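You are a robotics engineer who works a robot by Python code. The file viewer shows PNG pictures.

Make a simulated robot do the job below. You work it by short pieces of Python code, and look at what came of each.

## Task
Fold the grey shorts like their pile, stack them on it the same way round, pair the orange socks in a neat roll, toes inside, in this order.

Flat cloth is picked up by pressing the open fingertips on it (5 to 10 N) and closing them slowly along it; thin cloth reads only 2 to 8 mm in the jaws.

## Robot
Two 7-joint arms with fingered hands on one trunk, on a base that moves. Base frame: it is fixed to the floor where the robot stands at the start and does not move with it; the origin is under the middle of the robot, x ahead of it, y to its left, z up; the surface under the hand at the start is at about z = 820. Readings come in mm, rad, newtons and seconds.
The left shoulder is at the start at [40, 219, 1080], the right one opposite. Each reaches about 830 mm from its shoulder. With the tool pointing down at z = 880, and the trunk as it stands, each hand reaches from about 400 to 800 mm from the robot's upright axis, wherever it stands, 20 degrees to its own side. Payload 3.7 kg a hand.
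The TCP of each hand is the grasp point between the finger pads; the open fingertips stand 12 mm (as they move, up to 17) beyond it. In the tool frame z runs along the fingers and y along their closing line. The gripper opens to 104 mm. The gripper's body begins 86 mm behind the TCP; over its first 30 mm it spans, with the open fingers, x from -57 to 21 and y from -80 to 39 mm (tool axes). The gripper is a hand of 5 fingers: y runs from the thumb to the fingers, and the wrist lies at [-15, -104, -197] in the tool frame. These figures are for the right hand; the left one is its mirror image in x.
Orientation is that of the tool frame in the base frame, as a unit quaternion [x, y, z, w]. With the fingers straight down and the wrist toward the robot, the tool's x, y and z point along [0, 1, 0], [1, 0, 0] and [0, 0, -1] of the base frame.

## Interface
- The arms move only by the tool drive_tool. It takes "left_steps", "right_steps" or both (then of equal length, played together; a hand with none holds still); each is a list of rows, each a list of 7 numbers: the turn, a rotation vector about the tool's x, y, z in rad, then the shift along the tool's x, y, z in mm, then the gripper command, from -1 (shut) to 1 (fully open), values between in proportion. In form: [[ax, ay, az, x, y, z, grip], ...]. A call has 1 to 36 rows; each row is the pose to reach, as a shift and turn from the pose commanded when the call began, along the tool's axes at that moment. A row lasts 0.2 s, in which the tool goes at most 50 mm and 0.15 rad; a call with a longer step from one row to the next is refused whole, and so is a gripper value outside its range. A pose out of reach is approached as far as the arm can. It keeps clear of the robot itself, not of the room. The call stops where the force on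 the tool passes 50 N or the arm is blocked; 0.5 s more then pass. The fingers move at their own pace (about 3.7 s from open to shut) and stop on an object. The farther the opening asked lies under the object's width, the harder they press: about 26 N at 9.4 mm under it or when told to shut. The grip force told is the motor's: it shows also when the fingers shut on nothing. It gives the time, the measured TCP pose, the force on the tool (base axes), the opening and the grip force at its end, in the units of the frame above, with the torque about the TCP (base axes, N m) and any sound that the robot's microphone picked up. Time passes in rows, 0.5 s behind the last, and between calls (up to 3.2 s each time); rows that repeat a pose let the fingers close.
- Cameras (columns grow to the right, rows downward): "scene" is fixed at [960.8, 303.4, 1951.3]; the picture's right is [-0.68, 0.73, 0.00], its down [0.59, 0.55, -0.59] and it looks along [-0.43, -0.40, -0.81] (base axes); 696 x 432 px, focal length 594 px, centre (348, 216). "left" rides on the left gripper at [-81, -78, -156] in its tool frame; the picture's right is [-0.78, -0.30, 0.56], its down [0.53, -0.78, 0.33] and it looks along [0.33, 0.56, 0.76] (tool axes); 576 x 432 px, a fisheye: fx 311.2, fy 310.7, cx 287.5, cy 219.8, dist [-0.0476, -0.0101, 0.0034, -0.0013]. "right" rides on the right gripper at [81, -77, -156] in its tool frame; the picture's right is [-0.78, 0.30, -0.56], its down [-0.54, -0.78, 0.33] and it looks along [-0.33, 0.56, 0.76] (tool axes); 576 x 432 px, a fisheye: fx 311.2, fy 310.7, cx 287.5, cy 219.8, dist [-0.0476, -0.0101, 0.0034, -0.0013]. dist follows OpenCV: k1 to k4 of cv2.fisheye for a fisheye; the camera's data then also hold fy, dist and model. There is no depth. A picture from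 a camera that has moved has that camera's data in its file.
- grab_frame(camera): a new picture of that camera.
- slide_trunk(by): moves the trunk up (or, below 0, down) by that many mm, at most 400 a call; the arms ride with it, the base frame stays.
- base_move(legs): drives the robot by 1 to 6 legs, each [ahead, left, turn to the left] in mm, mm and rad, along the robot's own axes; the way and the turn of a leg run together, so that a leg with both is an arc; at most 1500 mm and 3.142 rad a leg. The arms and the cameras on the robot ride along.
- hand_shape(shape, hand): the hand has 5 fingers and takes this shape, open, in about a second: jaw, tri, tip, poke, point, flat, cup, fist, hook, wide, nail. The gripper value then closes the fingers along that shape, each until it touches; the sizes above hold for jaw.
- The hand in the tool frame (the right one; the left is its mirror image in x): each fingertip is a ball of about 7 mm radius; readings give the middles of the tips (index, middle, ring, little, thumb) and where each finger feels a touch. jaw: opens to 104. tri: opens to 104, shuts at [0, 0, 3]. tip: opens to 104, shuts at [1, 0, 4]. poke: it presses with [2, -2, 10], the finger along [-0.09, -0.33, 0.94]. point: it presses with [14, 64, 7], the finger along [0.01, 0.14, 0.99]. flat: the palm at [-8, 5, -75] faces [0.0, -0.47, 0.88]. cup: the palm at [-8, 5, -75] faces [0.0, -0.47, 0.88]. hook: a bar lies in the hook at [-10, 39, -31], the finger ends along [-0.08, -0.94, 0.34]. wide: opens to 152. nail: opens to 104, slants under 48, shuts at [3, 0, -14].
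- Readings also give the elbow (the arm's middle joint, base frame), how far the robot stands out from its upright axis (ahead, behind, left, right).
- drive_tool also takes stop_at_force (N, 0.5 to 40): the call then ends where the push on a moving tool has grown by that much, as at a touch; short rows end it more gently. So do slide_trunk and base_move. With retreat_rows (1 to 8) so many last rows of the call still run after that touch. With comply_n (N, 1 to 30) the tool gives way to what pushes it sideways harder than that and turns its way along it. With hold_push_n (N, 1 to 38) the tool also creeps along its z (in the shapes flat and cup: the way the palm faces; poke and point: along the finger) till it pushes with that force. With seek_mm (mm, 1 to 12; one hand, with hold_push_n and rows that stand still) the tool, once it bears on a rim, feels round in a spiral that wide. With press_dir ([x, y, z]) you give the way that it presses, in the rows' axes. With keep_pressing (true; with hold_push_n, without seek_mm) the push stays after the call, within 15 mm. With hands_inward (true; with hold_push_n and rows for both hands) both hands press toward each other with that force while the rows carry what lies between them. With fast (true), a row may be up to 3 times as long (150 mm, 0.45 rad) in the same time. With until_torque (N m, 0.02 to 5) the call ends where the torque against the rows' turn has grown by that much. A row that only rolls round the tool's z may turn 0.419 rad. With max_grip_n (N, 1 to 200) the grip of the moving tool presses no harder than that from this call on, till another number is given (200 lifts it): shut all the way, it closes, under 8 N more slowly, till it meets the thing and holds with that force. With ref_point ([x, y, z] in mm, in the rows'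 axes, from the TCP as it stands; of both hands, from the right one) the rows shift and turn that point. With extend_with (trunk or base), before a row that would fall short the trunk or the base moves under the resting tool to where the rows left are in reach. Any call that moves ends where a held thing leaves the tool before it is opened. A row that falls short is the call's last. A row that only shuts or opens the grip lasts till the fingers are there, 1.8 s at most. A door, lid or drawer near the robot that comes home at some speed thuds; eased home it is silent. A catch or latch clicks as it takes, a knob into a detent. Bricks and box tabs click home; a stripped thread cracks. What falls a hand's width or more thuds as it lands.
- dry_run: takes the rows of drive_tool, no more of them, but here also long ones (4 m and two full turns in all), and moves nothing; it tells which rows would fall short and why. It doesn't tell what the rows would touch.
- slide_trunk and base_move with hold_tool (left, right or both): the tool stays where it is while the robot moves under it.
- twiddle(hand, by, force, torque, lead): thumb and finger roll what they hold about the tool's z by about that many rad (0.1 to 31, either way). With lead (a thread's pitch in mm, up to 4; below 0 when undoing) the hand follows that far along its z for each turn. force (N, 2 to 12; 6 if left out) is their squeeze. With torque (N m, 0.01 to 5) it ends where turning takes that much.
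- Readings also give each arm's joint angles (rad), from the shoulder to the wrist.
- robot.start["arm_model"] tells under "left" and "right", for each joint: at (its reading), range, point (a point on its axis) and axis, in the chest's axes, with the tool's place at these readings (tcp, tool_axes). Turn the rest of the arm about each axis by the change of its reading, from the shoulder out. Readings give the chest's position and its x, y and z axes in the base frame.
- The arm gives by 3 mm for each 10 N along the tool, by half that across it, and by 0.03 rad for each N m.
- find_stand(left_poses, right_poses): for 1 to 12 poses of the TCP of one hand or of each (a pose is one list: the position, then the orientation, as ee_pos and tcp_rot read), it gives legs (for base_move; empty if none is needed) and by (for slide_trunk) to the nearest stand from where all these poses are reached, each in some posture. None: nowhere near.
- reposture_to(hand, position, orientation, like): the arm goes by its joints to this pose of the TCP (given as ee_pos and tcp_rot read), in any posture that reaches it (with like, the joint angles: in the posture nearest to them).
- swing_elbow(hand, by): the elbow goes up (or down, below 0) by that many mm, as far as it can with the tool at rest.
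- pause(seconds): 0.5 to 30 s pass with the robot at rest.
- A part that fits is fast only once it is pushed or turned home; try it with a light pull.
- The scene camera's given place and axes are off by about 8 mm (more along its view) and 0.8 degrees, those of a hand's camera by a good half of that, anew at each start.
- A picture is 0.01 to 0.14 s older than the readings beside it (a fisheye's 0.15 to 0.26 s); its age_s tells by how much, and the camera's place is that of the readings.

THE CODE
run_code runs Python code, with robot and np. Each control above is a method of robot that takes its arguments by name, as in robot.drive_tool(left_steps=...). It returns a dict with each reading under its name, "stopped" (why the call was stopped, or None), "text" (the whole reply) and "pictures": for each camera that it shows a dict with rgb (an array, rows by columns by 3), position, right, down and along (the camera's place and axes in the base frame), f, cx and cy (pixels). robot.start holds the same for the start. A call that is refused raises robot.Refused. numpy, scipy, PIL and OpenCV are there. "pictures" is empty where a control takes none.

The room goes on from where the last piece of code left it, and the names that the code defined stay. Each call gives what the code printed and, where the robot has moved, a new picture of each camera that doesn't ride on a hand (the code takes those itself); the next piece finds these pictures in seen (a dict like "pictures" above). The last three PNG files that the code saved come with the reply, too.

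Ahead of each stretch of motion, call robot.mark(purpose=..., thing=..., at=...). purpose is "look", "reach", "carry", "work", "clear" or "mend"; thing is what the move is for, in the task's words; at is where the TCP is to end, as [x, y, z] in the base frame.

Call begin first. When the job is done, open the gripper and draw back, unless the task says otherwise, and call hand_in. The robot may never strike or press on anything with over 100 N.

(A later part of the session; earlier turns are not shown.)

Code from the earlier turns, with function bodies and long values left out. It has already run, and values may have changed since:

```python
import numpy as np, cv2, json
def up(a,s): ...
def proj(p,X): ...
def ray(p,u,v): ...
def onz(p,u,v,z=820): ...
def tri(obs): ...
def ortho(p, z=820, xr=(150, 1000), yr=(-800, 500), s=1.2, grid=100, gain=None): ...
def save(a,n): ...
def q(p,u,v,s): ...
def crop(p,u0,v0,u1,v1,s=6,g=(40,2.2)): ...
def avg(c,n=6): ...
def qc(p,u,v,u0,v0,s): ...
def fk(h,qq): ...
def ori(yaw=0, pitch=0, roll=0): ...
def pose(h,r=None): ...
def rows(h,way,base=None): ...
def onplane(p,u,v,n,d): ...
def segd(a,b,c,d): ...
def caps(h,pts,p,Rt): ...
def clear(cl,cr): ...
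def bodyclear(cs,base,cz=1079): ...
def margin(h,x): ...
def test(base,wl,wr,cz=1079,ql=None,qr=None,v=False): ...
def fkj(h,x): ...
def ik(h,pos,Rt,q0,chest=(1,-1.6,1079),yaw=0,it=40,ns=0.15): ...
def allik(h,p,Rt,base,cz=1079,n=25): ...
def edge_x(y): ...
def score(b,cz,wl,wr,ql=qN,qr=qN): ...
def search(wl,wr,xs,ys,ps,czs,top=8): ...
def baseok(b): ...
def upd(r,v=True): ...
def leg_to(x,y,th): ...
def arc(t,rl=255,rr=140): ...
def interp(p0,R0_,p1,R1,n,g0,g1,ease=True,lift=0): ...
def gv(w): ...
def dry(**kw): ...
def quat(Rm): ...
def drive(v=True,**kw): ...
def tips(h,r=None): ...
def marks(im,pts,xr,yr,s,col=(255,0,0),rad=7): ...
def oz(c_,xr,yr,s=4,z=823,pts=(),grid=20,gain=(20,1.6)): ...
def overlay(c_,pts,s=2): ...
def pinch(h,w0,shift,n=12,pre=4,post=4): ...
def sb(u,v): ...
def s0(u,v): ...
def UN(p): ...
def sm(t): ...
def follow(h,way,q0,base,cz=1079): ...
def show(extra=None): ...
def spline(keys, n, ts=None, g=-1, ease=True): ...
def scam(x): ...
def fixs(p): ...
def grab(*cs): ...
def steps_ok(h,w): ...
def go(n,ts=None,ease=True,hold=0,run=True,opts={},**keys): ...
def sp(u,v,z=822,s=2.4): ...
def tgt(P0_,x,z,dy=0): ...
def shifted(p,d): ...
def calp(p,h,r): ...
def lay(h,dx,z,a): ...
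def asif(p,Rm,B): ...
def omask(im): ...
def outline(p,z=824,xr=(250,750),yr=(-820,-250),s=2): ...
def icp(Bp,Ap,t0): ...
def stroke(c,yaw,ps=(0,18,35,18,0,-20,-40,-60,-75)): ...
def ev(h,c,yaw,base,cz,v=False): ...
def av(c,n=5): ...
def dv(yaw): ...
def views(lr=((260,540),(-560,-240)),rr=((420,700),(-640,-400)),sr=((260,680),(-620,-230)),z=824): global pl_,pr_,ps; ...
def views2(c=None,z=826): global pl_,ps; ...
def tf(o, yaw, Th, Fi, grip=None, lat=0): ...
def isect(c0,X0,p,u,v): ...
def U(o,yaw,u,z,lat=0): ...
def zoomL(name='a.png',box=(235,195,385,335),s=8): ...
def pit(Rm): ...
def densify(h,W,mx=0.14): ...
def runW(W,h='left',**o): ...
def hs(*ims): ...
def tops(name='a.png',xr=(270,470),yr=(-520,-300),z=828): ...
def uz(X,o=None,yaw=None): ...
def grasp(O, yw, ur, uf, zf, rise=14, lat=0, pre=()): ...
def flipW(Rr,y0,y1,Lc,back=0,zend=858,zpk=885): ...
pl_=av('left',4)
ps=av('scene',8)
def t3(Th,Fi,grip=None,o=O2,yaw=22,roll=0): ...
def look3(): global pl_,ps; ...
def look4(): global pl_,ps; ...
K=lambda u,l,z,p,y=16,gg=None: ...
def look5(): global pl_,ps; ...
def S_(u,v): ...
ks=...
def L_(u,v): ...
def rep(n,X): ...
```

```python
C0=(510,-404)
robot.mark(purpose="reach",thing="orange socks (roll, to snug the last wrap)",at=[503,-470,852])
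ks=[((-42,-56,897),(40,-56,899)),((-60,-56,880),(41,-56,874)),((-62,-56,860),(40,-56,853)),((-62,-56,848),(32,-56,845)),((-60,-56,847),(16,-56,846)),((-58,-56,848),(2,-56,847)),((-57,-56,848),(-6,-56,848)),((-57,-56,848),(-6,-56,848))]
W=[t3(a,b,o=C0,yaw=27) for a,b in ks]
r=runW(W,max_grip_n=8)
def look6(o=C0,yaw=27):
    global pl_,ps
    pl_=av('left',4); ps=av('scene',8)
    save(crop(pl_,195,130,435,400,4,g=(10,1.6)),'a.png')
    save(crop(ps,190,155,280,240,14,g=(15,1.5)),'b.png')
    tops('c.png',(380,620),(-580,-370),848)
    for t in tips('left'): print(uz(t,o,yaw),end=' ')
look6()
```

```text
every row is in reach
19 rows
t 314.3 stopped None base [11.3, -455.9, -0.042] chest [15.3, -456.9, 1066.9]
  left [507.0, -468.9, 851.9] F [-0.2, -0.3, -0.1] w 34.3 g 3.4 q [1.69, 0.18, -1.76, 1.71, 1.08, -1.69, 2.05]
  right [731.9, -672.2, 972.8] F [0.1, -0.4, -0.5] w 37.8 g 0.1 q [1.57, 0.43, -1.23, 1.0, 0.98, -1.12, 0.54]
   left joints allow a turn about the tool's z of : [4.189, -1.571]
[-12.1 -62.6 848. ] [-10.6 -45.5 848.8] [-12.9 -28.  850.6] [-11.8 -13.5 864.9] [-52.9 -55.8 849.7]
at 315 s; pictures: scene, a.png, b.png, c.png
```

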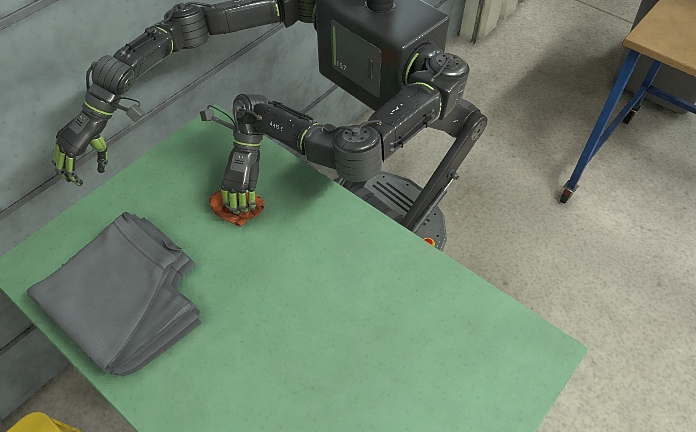

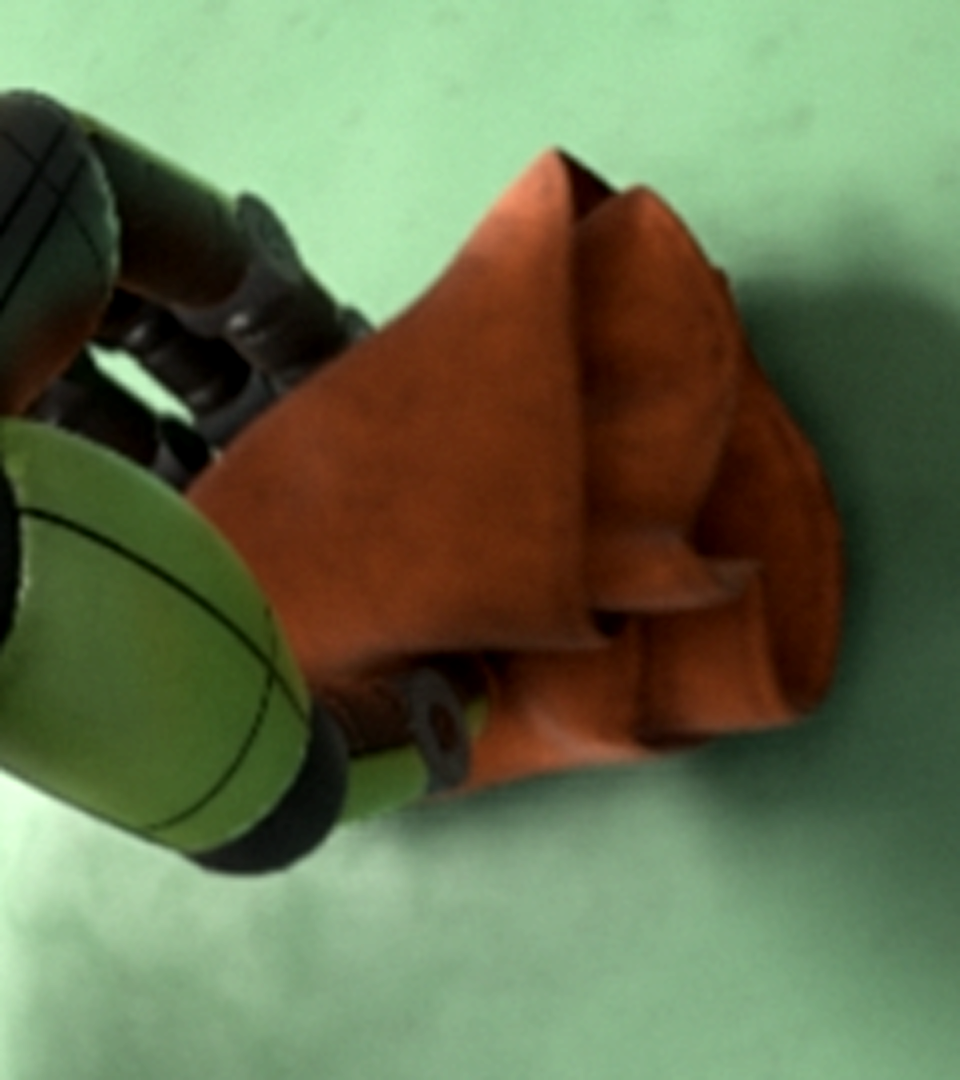

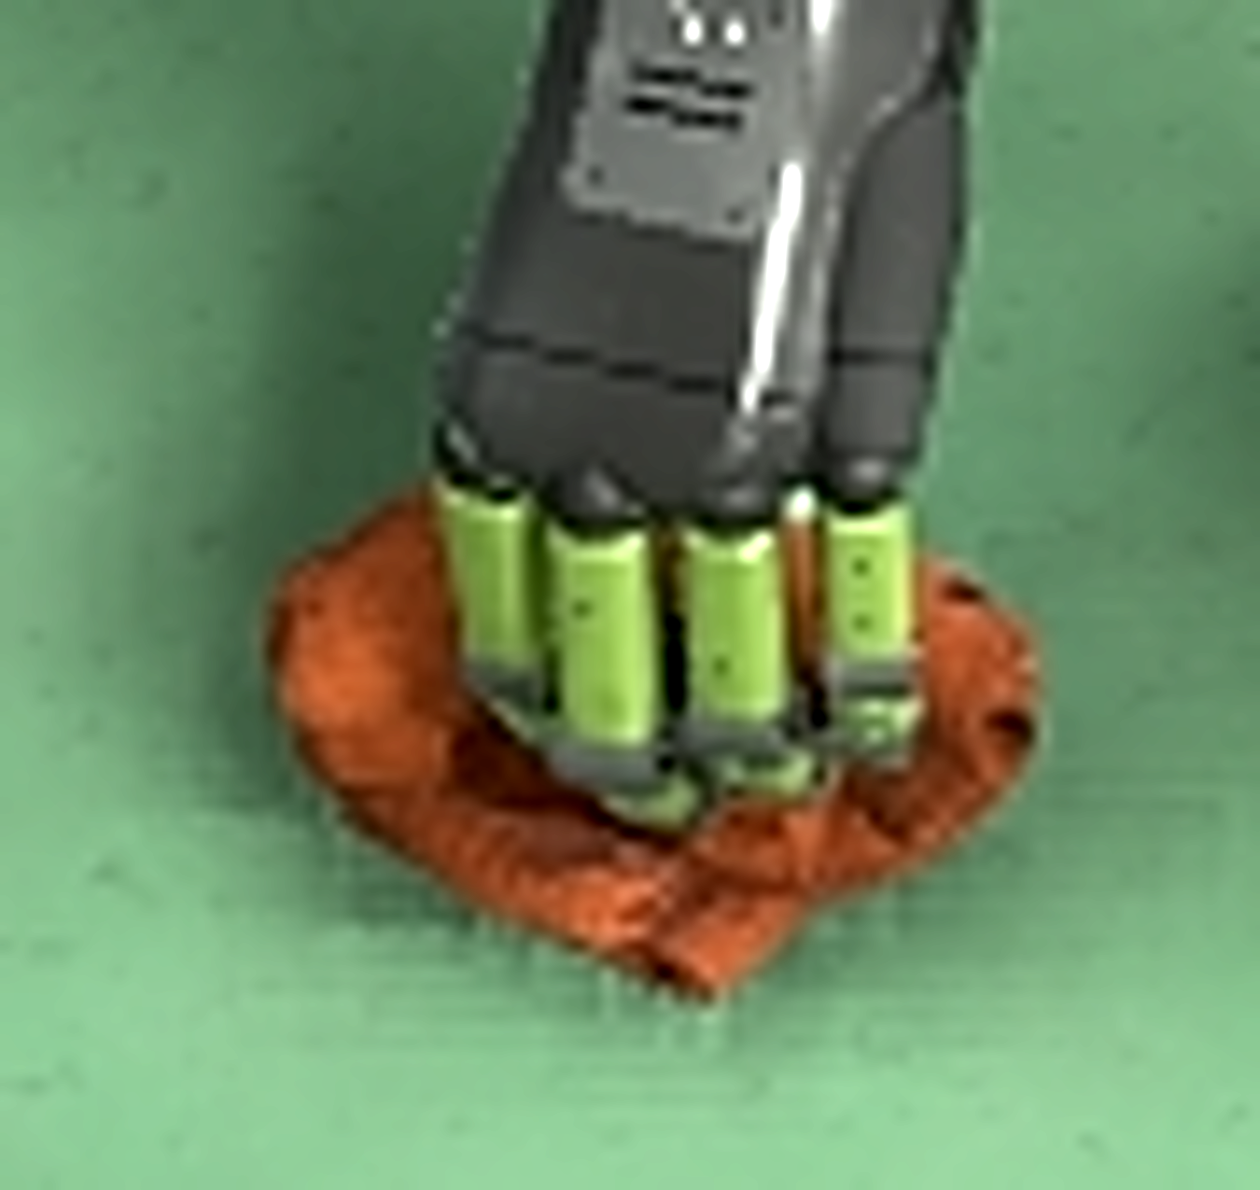

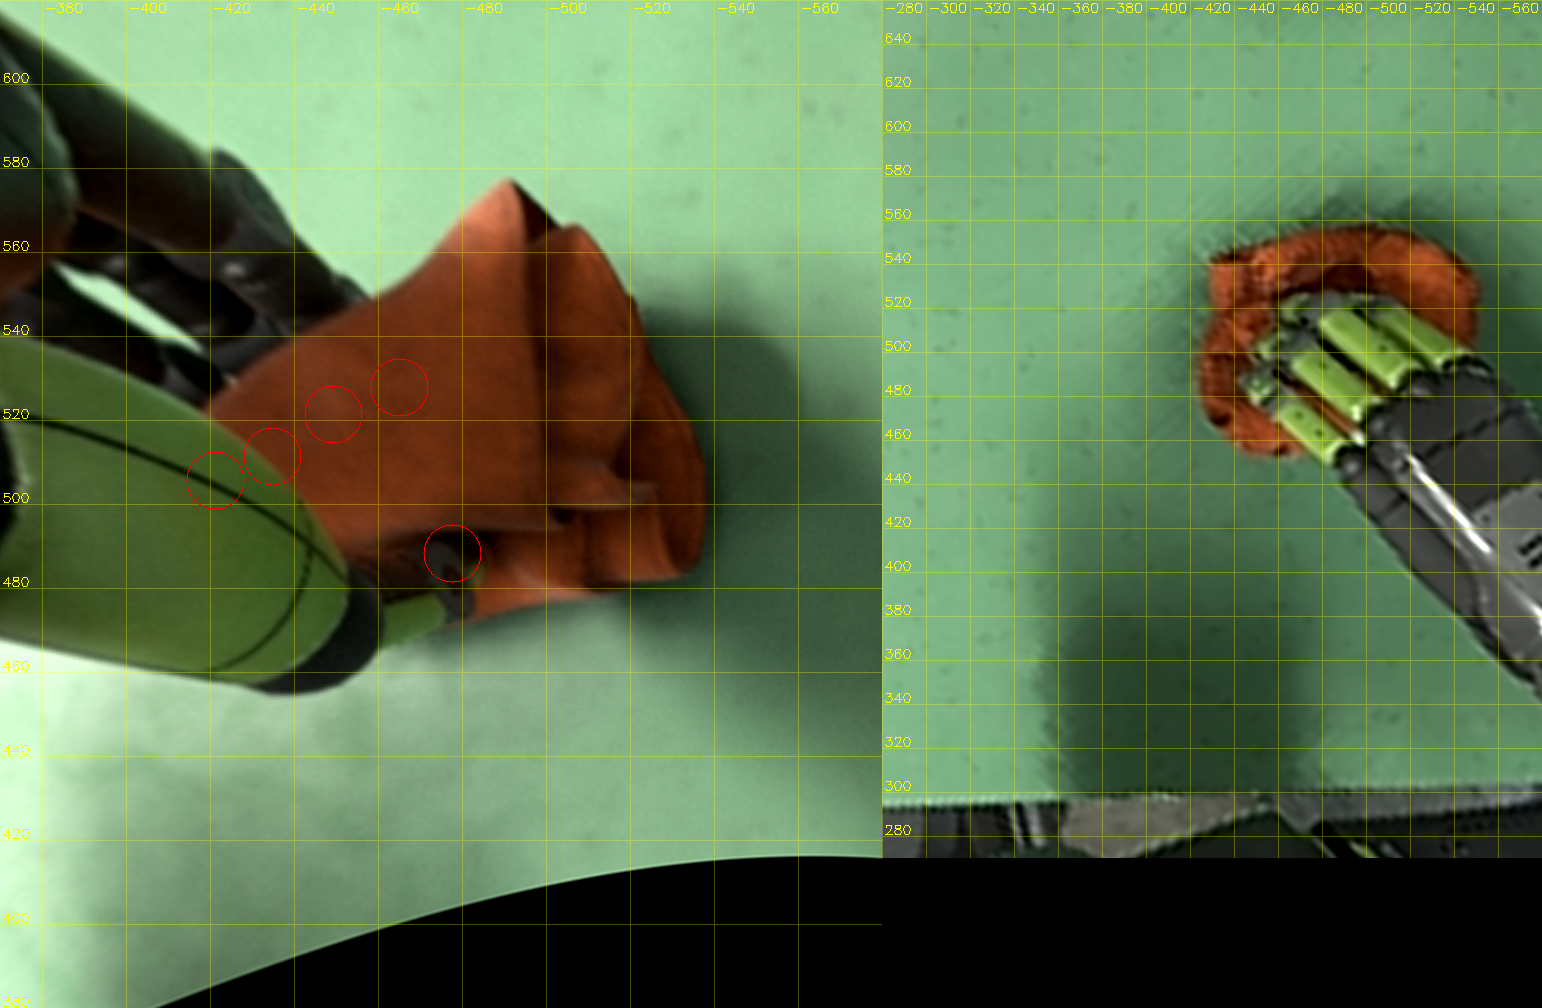

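```python
robot.mark(purpose="work",thing="orange socks (snug the last wrap)",at=[453,-503,872])
g=gv(22)
r=go(12,left=[(np.array([501,-472,873.]),ori(24,-3,0),g),(np.array([477,-488,878.]),ori(8,-8,0),g),(np.array([453,-503,873.]),ori(-5,-16,0),g)],opts=dict(max_grip_n=4))
def look7():
    global pl_,ps
    pl_=av('left',4); ps=av('scene',8)
    save(crop(pl_,195,130,435,400,4,g=(10,1.6)),'a.png')
    save(crop(ps,195,145,285,230,14,g=(15,1.5)),'b.png')
    tops('c.png',(350,590),(-600,-390),848)
    print(tips('left').round(0))
def S_(u,v): return qc(ps,u,v,195,145,14)
look7()
```

```text
every row is in reach
t 317.7 stopped None base [11.3, -455.9, -0.042] chest [15.8, -456.6, 1065.9]
  left [453.1, -502.5, 872.4] F [0.2, -0.3, -0.5] w 20.8 g 1.1 q [1.69, 0.26, -1.62, 1.75, 1.31, -1.48, 1.47]
  right [731.9, -672.1, 972.7] F [0.2, -0.3, -1.0] w 37.8 g 0.1 q [1.57, 0.43, -1.23, 1.0, 0.98, -1.12, 0.54]
   left joints allow a turn about the tool's z of : [2.618, -1.745]
[[ 468. -509.  864.]
 [ 470. -493.  864.]
 [ 469. -476.  868.]
 [ 474. -462.  879.]
 [ 435. -500.  875.]]
at 318 s; pictures: scene, a.png, b.png, c.png
```

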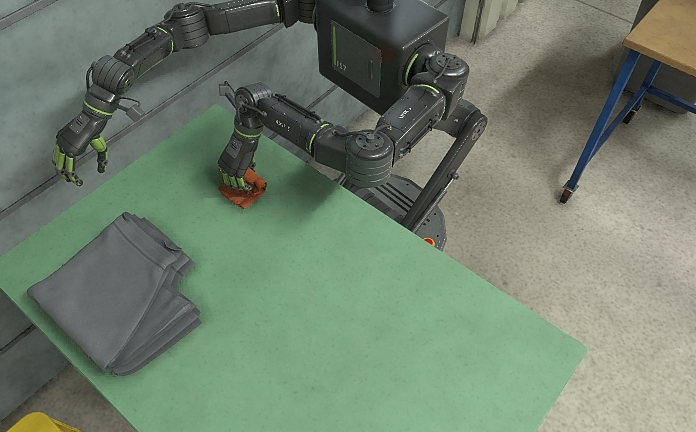

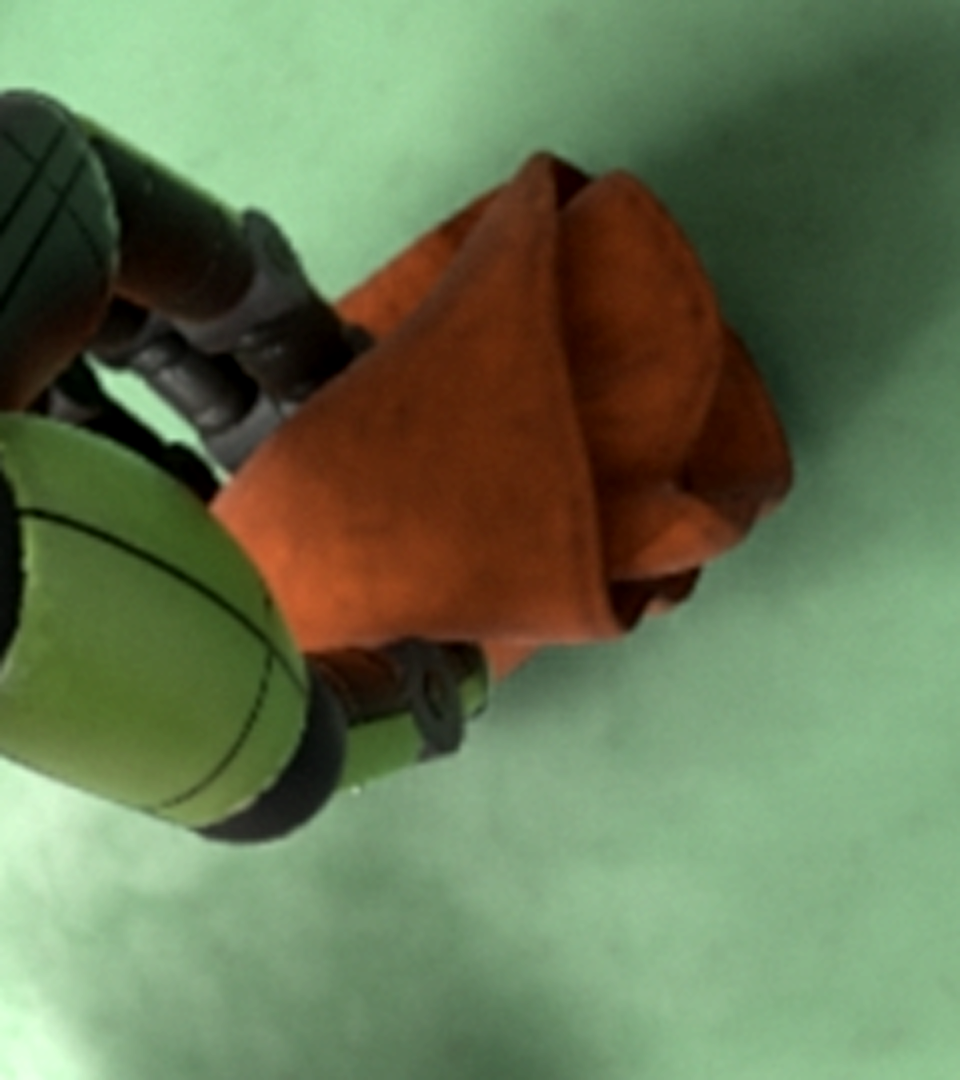

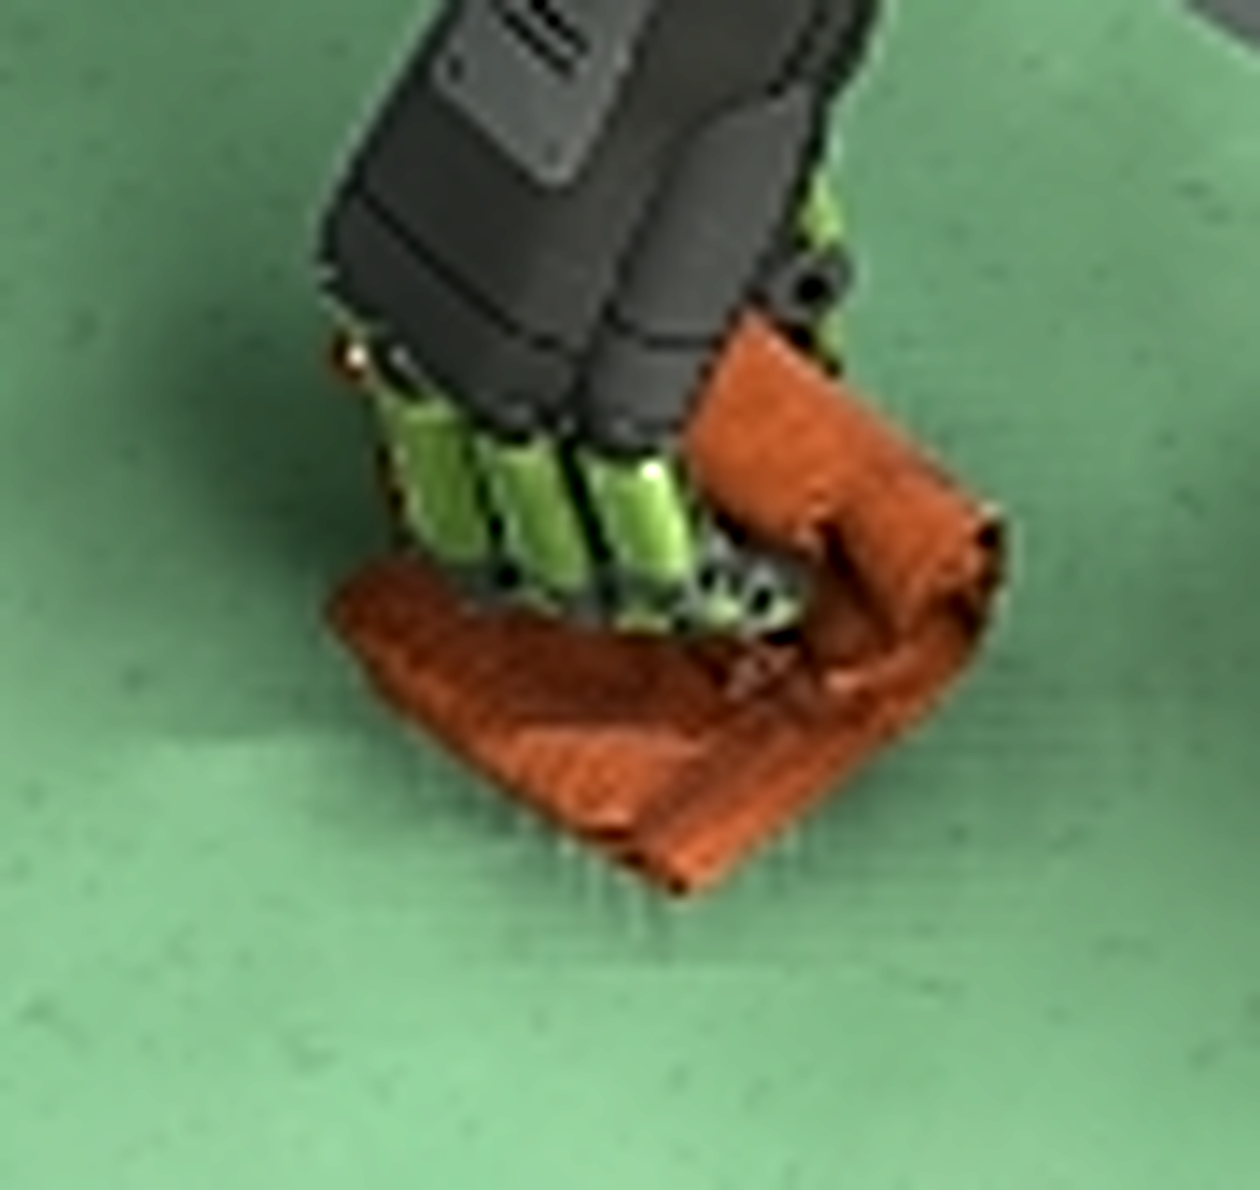

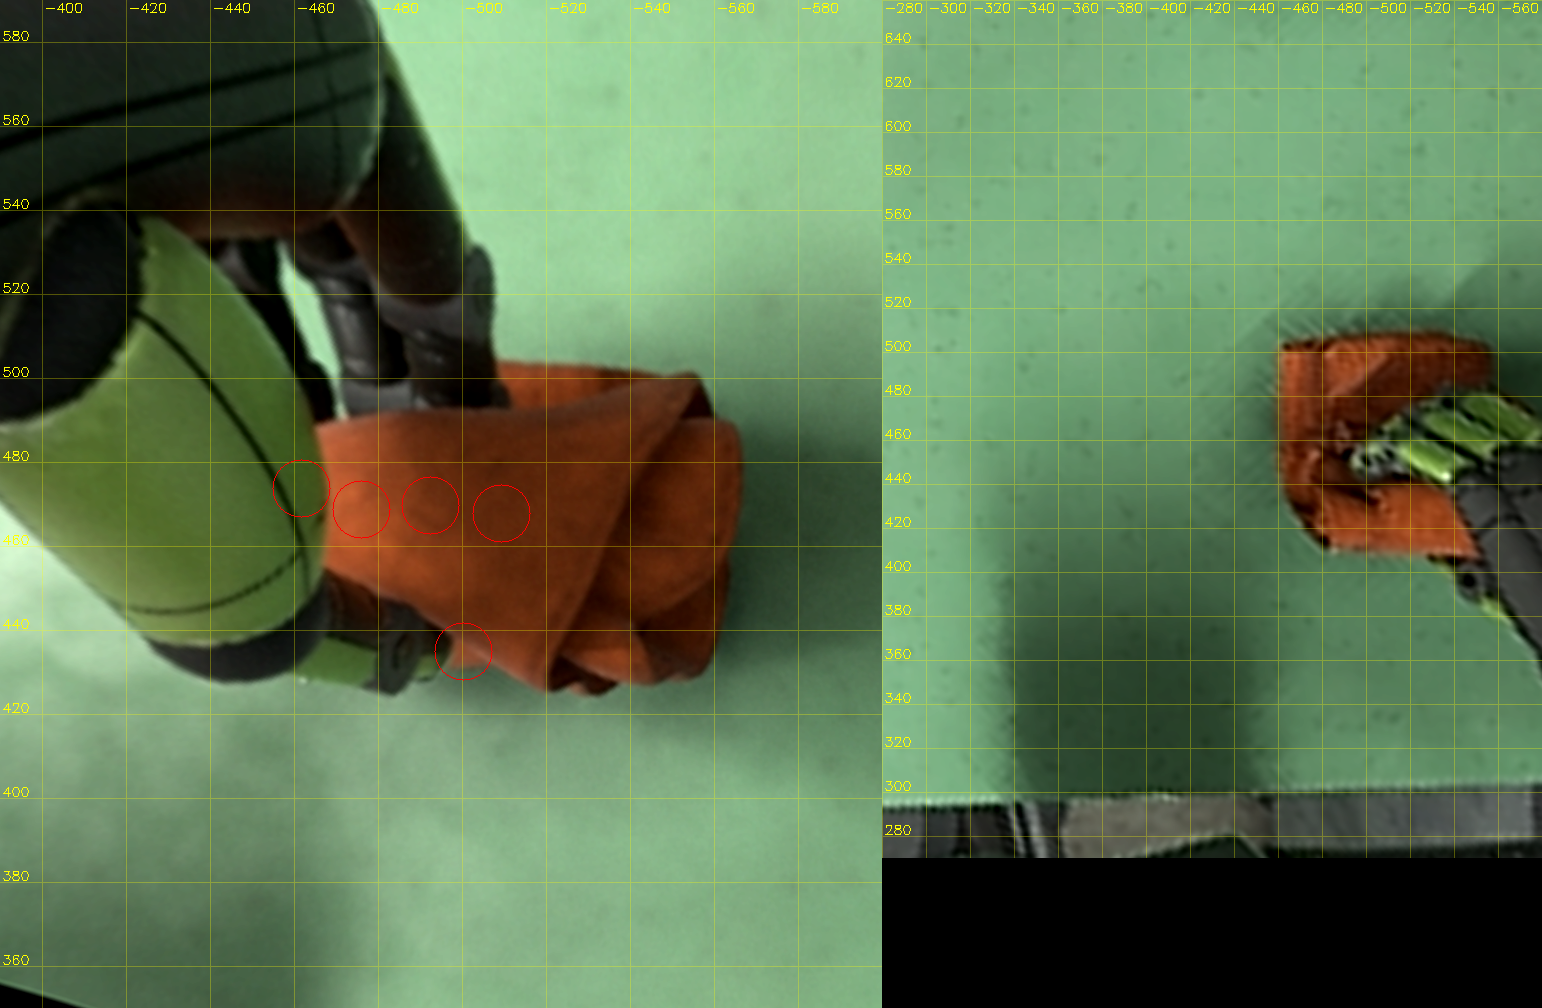

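```python
ps=av('scene',14)
save(crop(ps,232,162,274,212,24,g=(15,1.8)),'b.png')
def S2(u,v): return qc(ps,u,v,195,145,14)
for n,(u,v),zs in [('A cuff inner',(685,895),(822,)),('rear rim',(1000,530),(840,855)),('core?',(890,635),(840,860)),('corner',(830,520),(870,885)),('top',(750,315),(885,900)),('light',(845,685),(830,845))]:
    for z in zs: print(n,onz(*S2(u,v),z).round(0))
```

```text
A cuff inner [ 501. -464.  822.]
rear rim [ 419. -471.  840.]
rear rim [ 426. -461.  855.]
core? [ 447. -468.  840.]
core? [ 457. -454.  860.]
corner [ 451. -473.  870.]
corner [ 458. -463.  885.]
top [ 437. -506.  885.]
top [ 444. -495.  900.]
light [ 455. -472.  830.]
light [ 462. -462.  845.]
at 318 s; pictures: b.png
```

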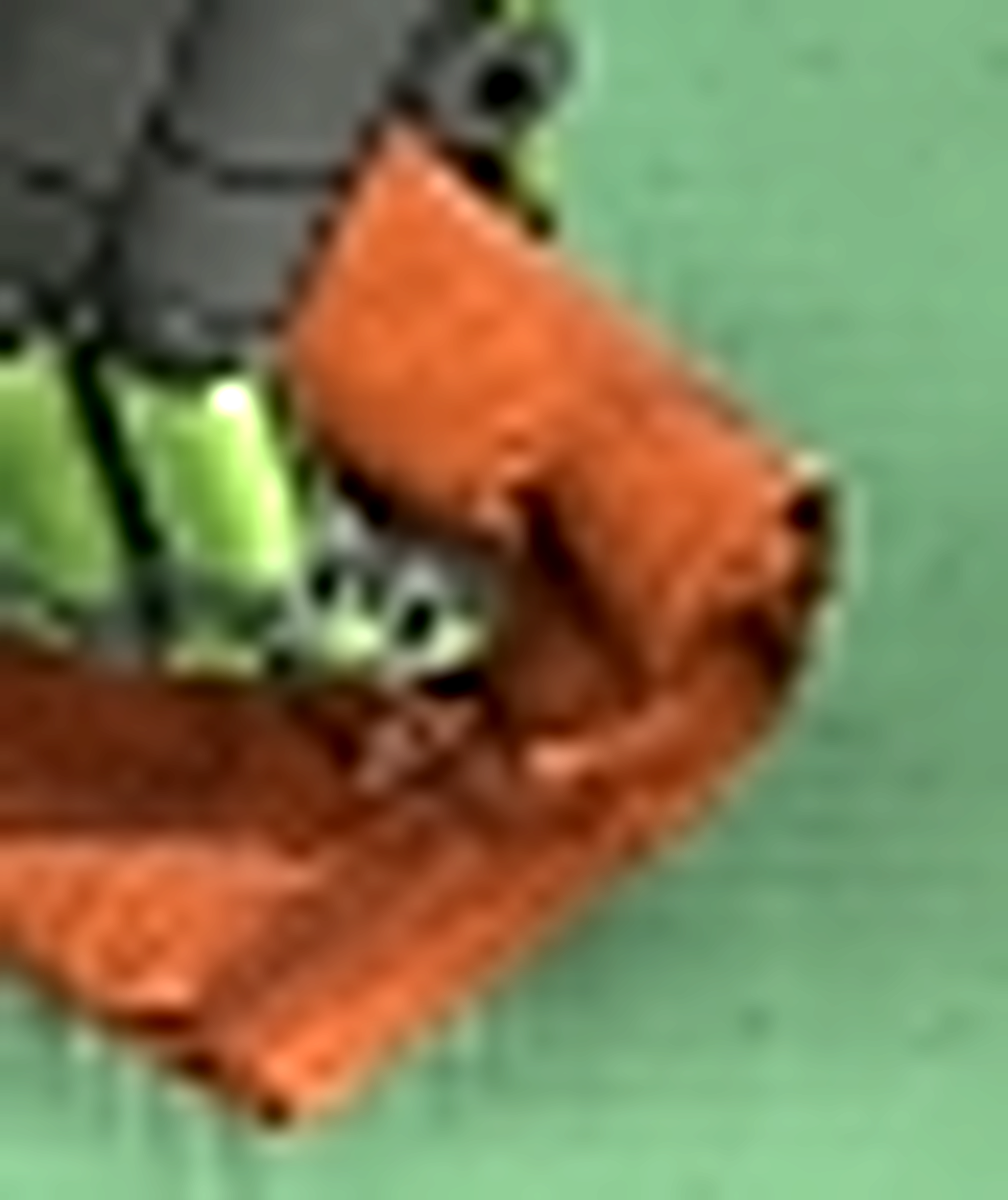

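```python
robot.mark(purpose="work",thing="orange socks (set the roll on its cuffs)",at=[459,-503,857])
r=go(9,left=[(np.array([453,-503,867.]),ori(-5,-32,0),g),(np.array([455,-503,861.]),ori(-4,-46,0),g),(np.array([459,-503,857.]),ori(-3,-59,0),g)])
look7()
```

```text
every row is in reach
t 319.9 stopped None base [11.3, -455.9, -0.042] chest [16.0, -457.4, 1068.8]
  left [459.7, -502.9, 858.0] F [0.2, -0.2, 1.0] w 19.7 g 0.1 q [1.52, -0.0, -1.54, 0.87, 1.81, -1.81, 0.89]
  right [731.9, -672.7, 972.7] F [0.5, 0.0, -0.8] w 37.8 g 0.1 q [1.57, 0.43, -1.23, 1.0, 0.98, -1.12, 0.54]
   left joints allow a turn about the tool's z of : [1.396, -0.524]
[[ 465. -509.  841.]
 [ 465. -493.  843.]
 [ 466. -475.  848.]
 [ 479. -461.  853.]
 [ 448. -502.  873.]]
at 320 s; pictures: scene, a.png, b.png, c.png
```

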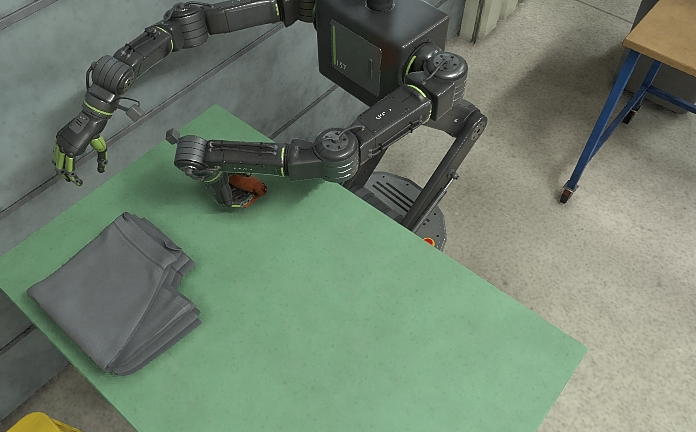

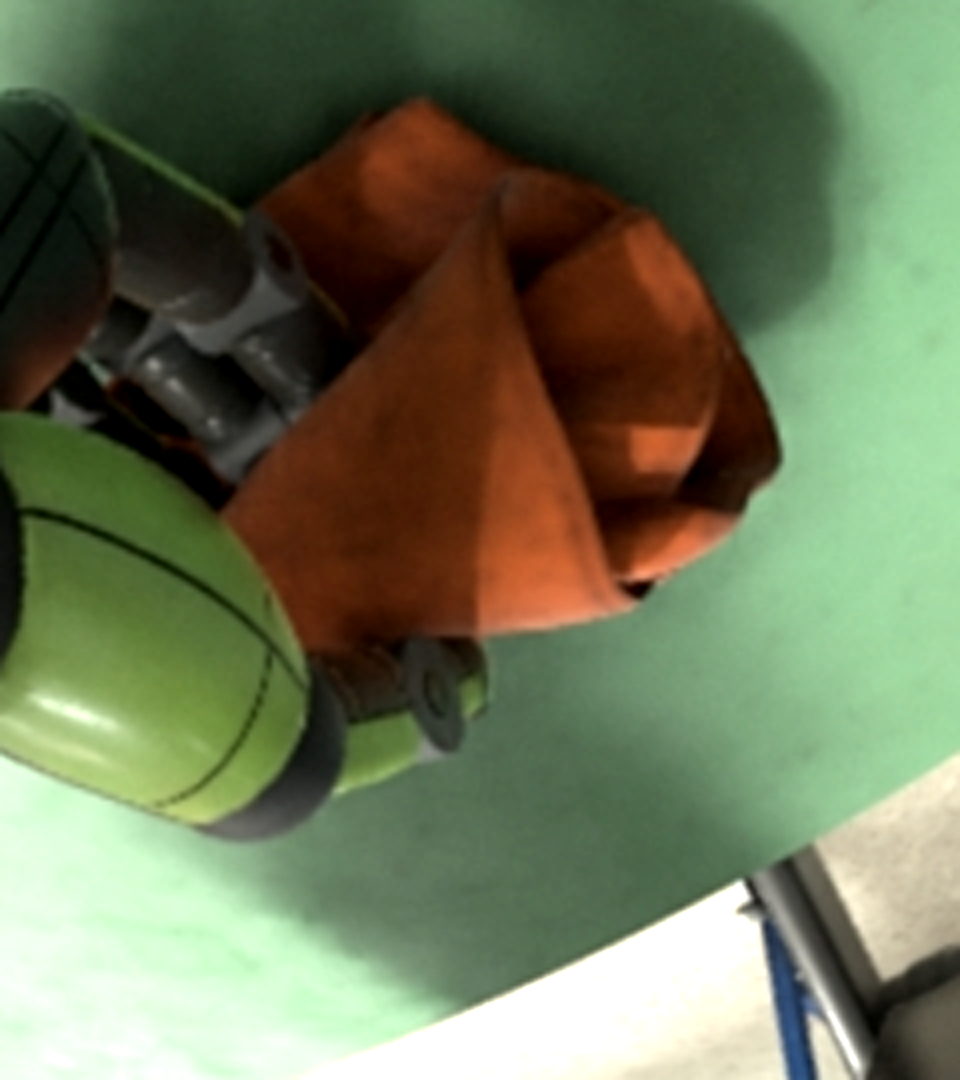

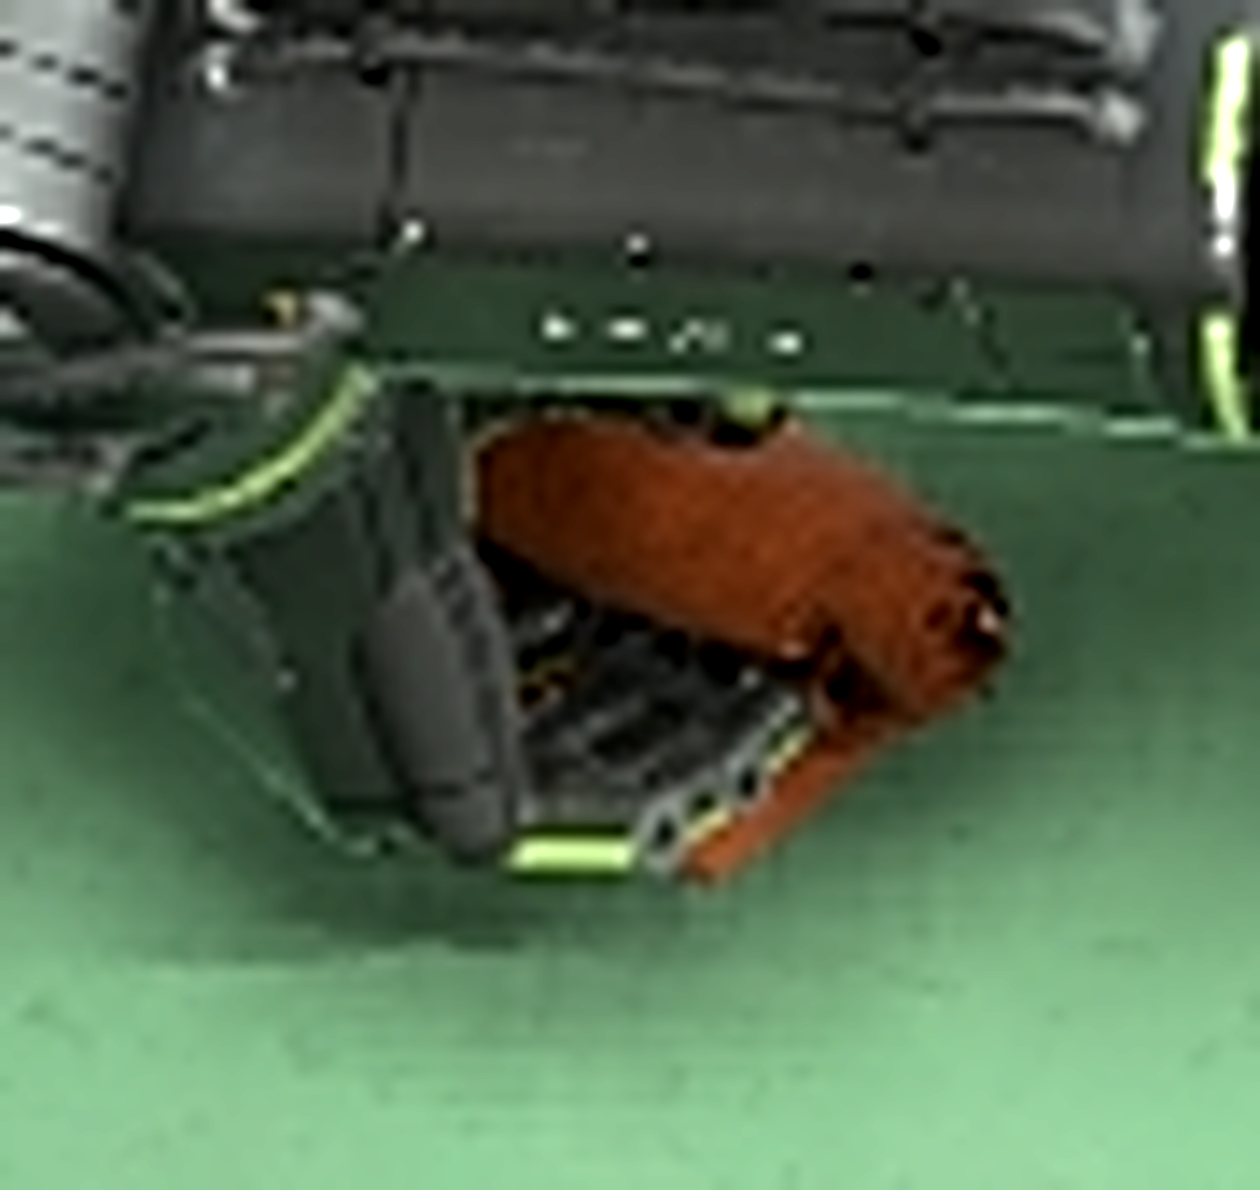

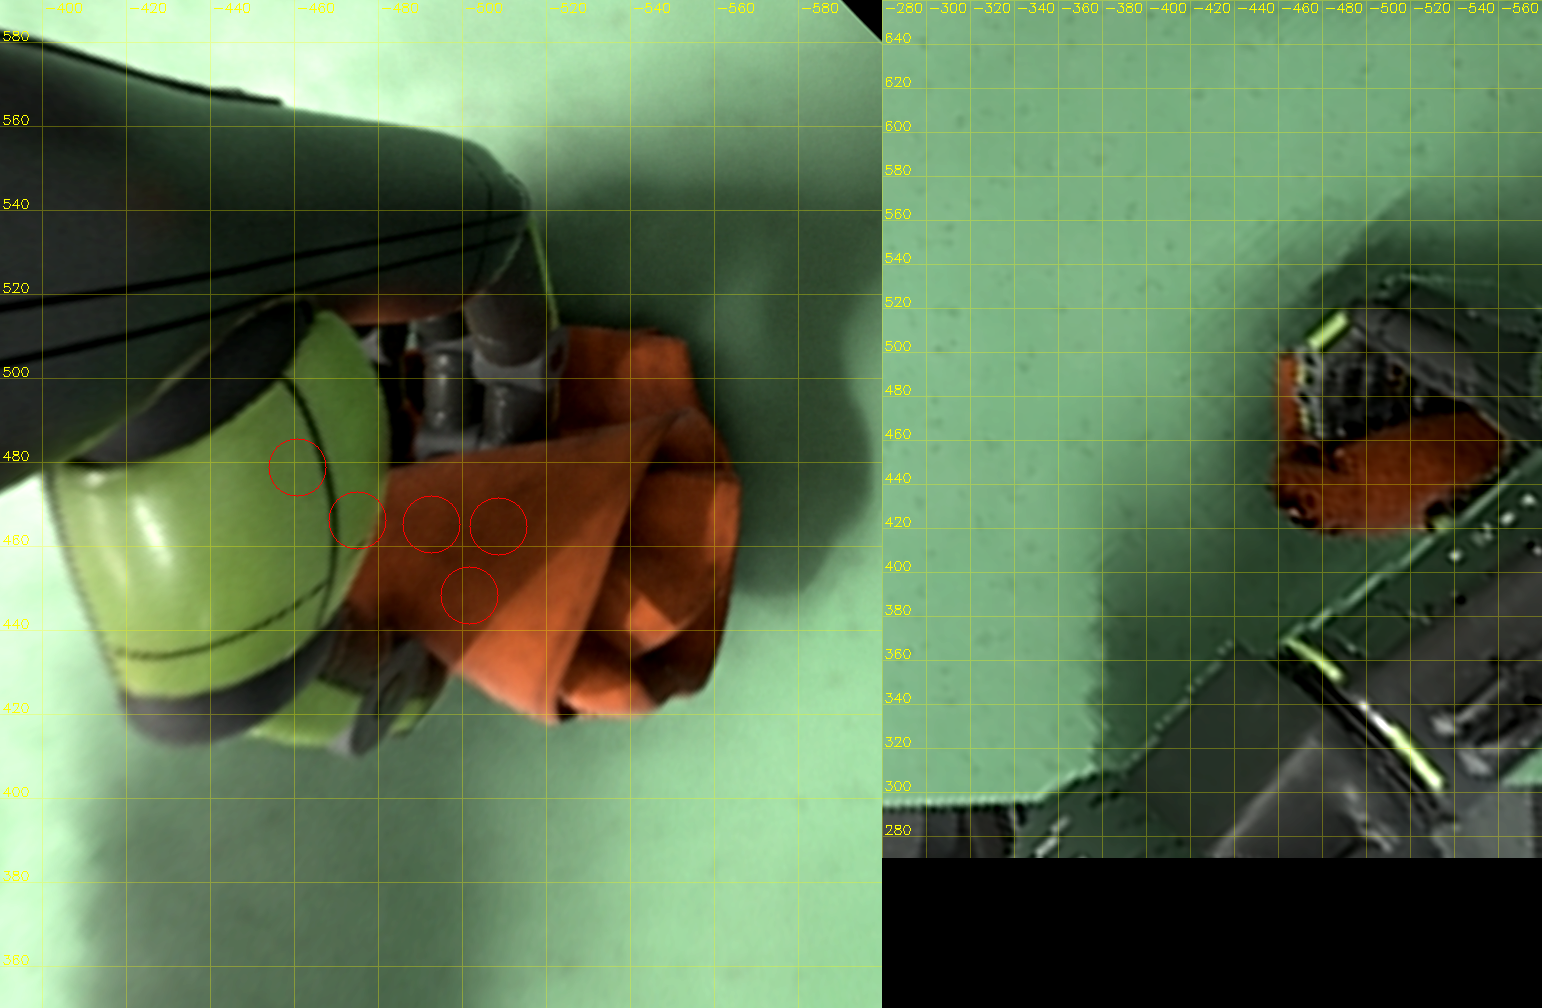

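```python
o3=(0,-502)
ks=[((454,0,874),(477,-1,843)),((462,0,874),(491,-1,843)),((472,0,873),(506,-1,845)),((482,0,871),(521,-1,851)),((490,0,869),(536,-1,860)),((495,0,867),(548,-1,872))]
r=runW([t3(a,b,o=o3,yaw=0) for a,b in ks],max_grip_n=200)
look7()
```

```text
every row is in reach
11 rows
t 322.7 stopped None base [11.3, -455.9, -0.042] chest [15.4, -457.1, 1066.4]
  left [520.3, -502.8, 872.7] F [-0.2, 0.5, -0.1] w 37.8 g 0.1 q [1.74, 0.24, -1.79, 1.8, 0.92, -1.41, 1.71]
  right [731.8, -672.2, 972.8] F [0.5, -0.3, -0.5] w 37.8 g 0.0 q [1.57, 0.43, -1.23, 1.0, 0.98, -1.12, 0.54]
   left joints allow a turn about the tool's z of : [3.142, -2.094]
[[ 547. -509.  872.]
 [ 548. -493.  872.]
 [ 548. -475.  875.]
 [ 549. -461.  888.]
 [ 494. -503.  867.]]
at 323 s; pictures: scene, a.png, b.png, c.png
```

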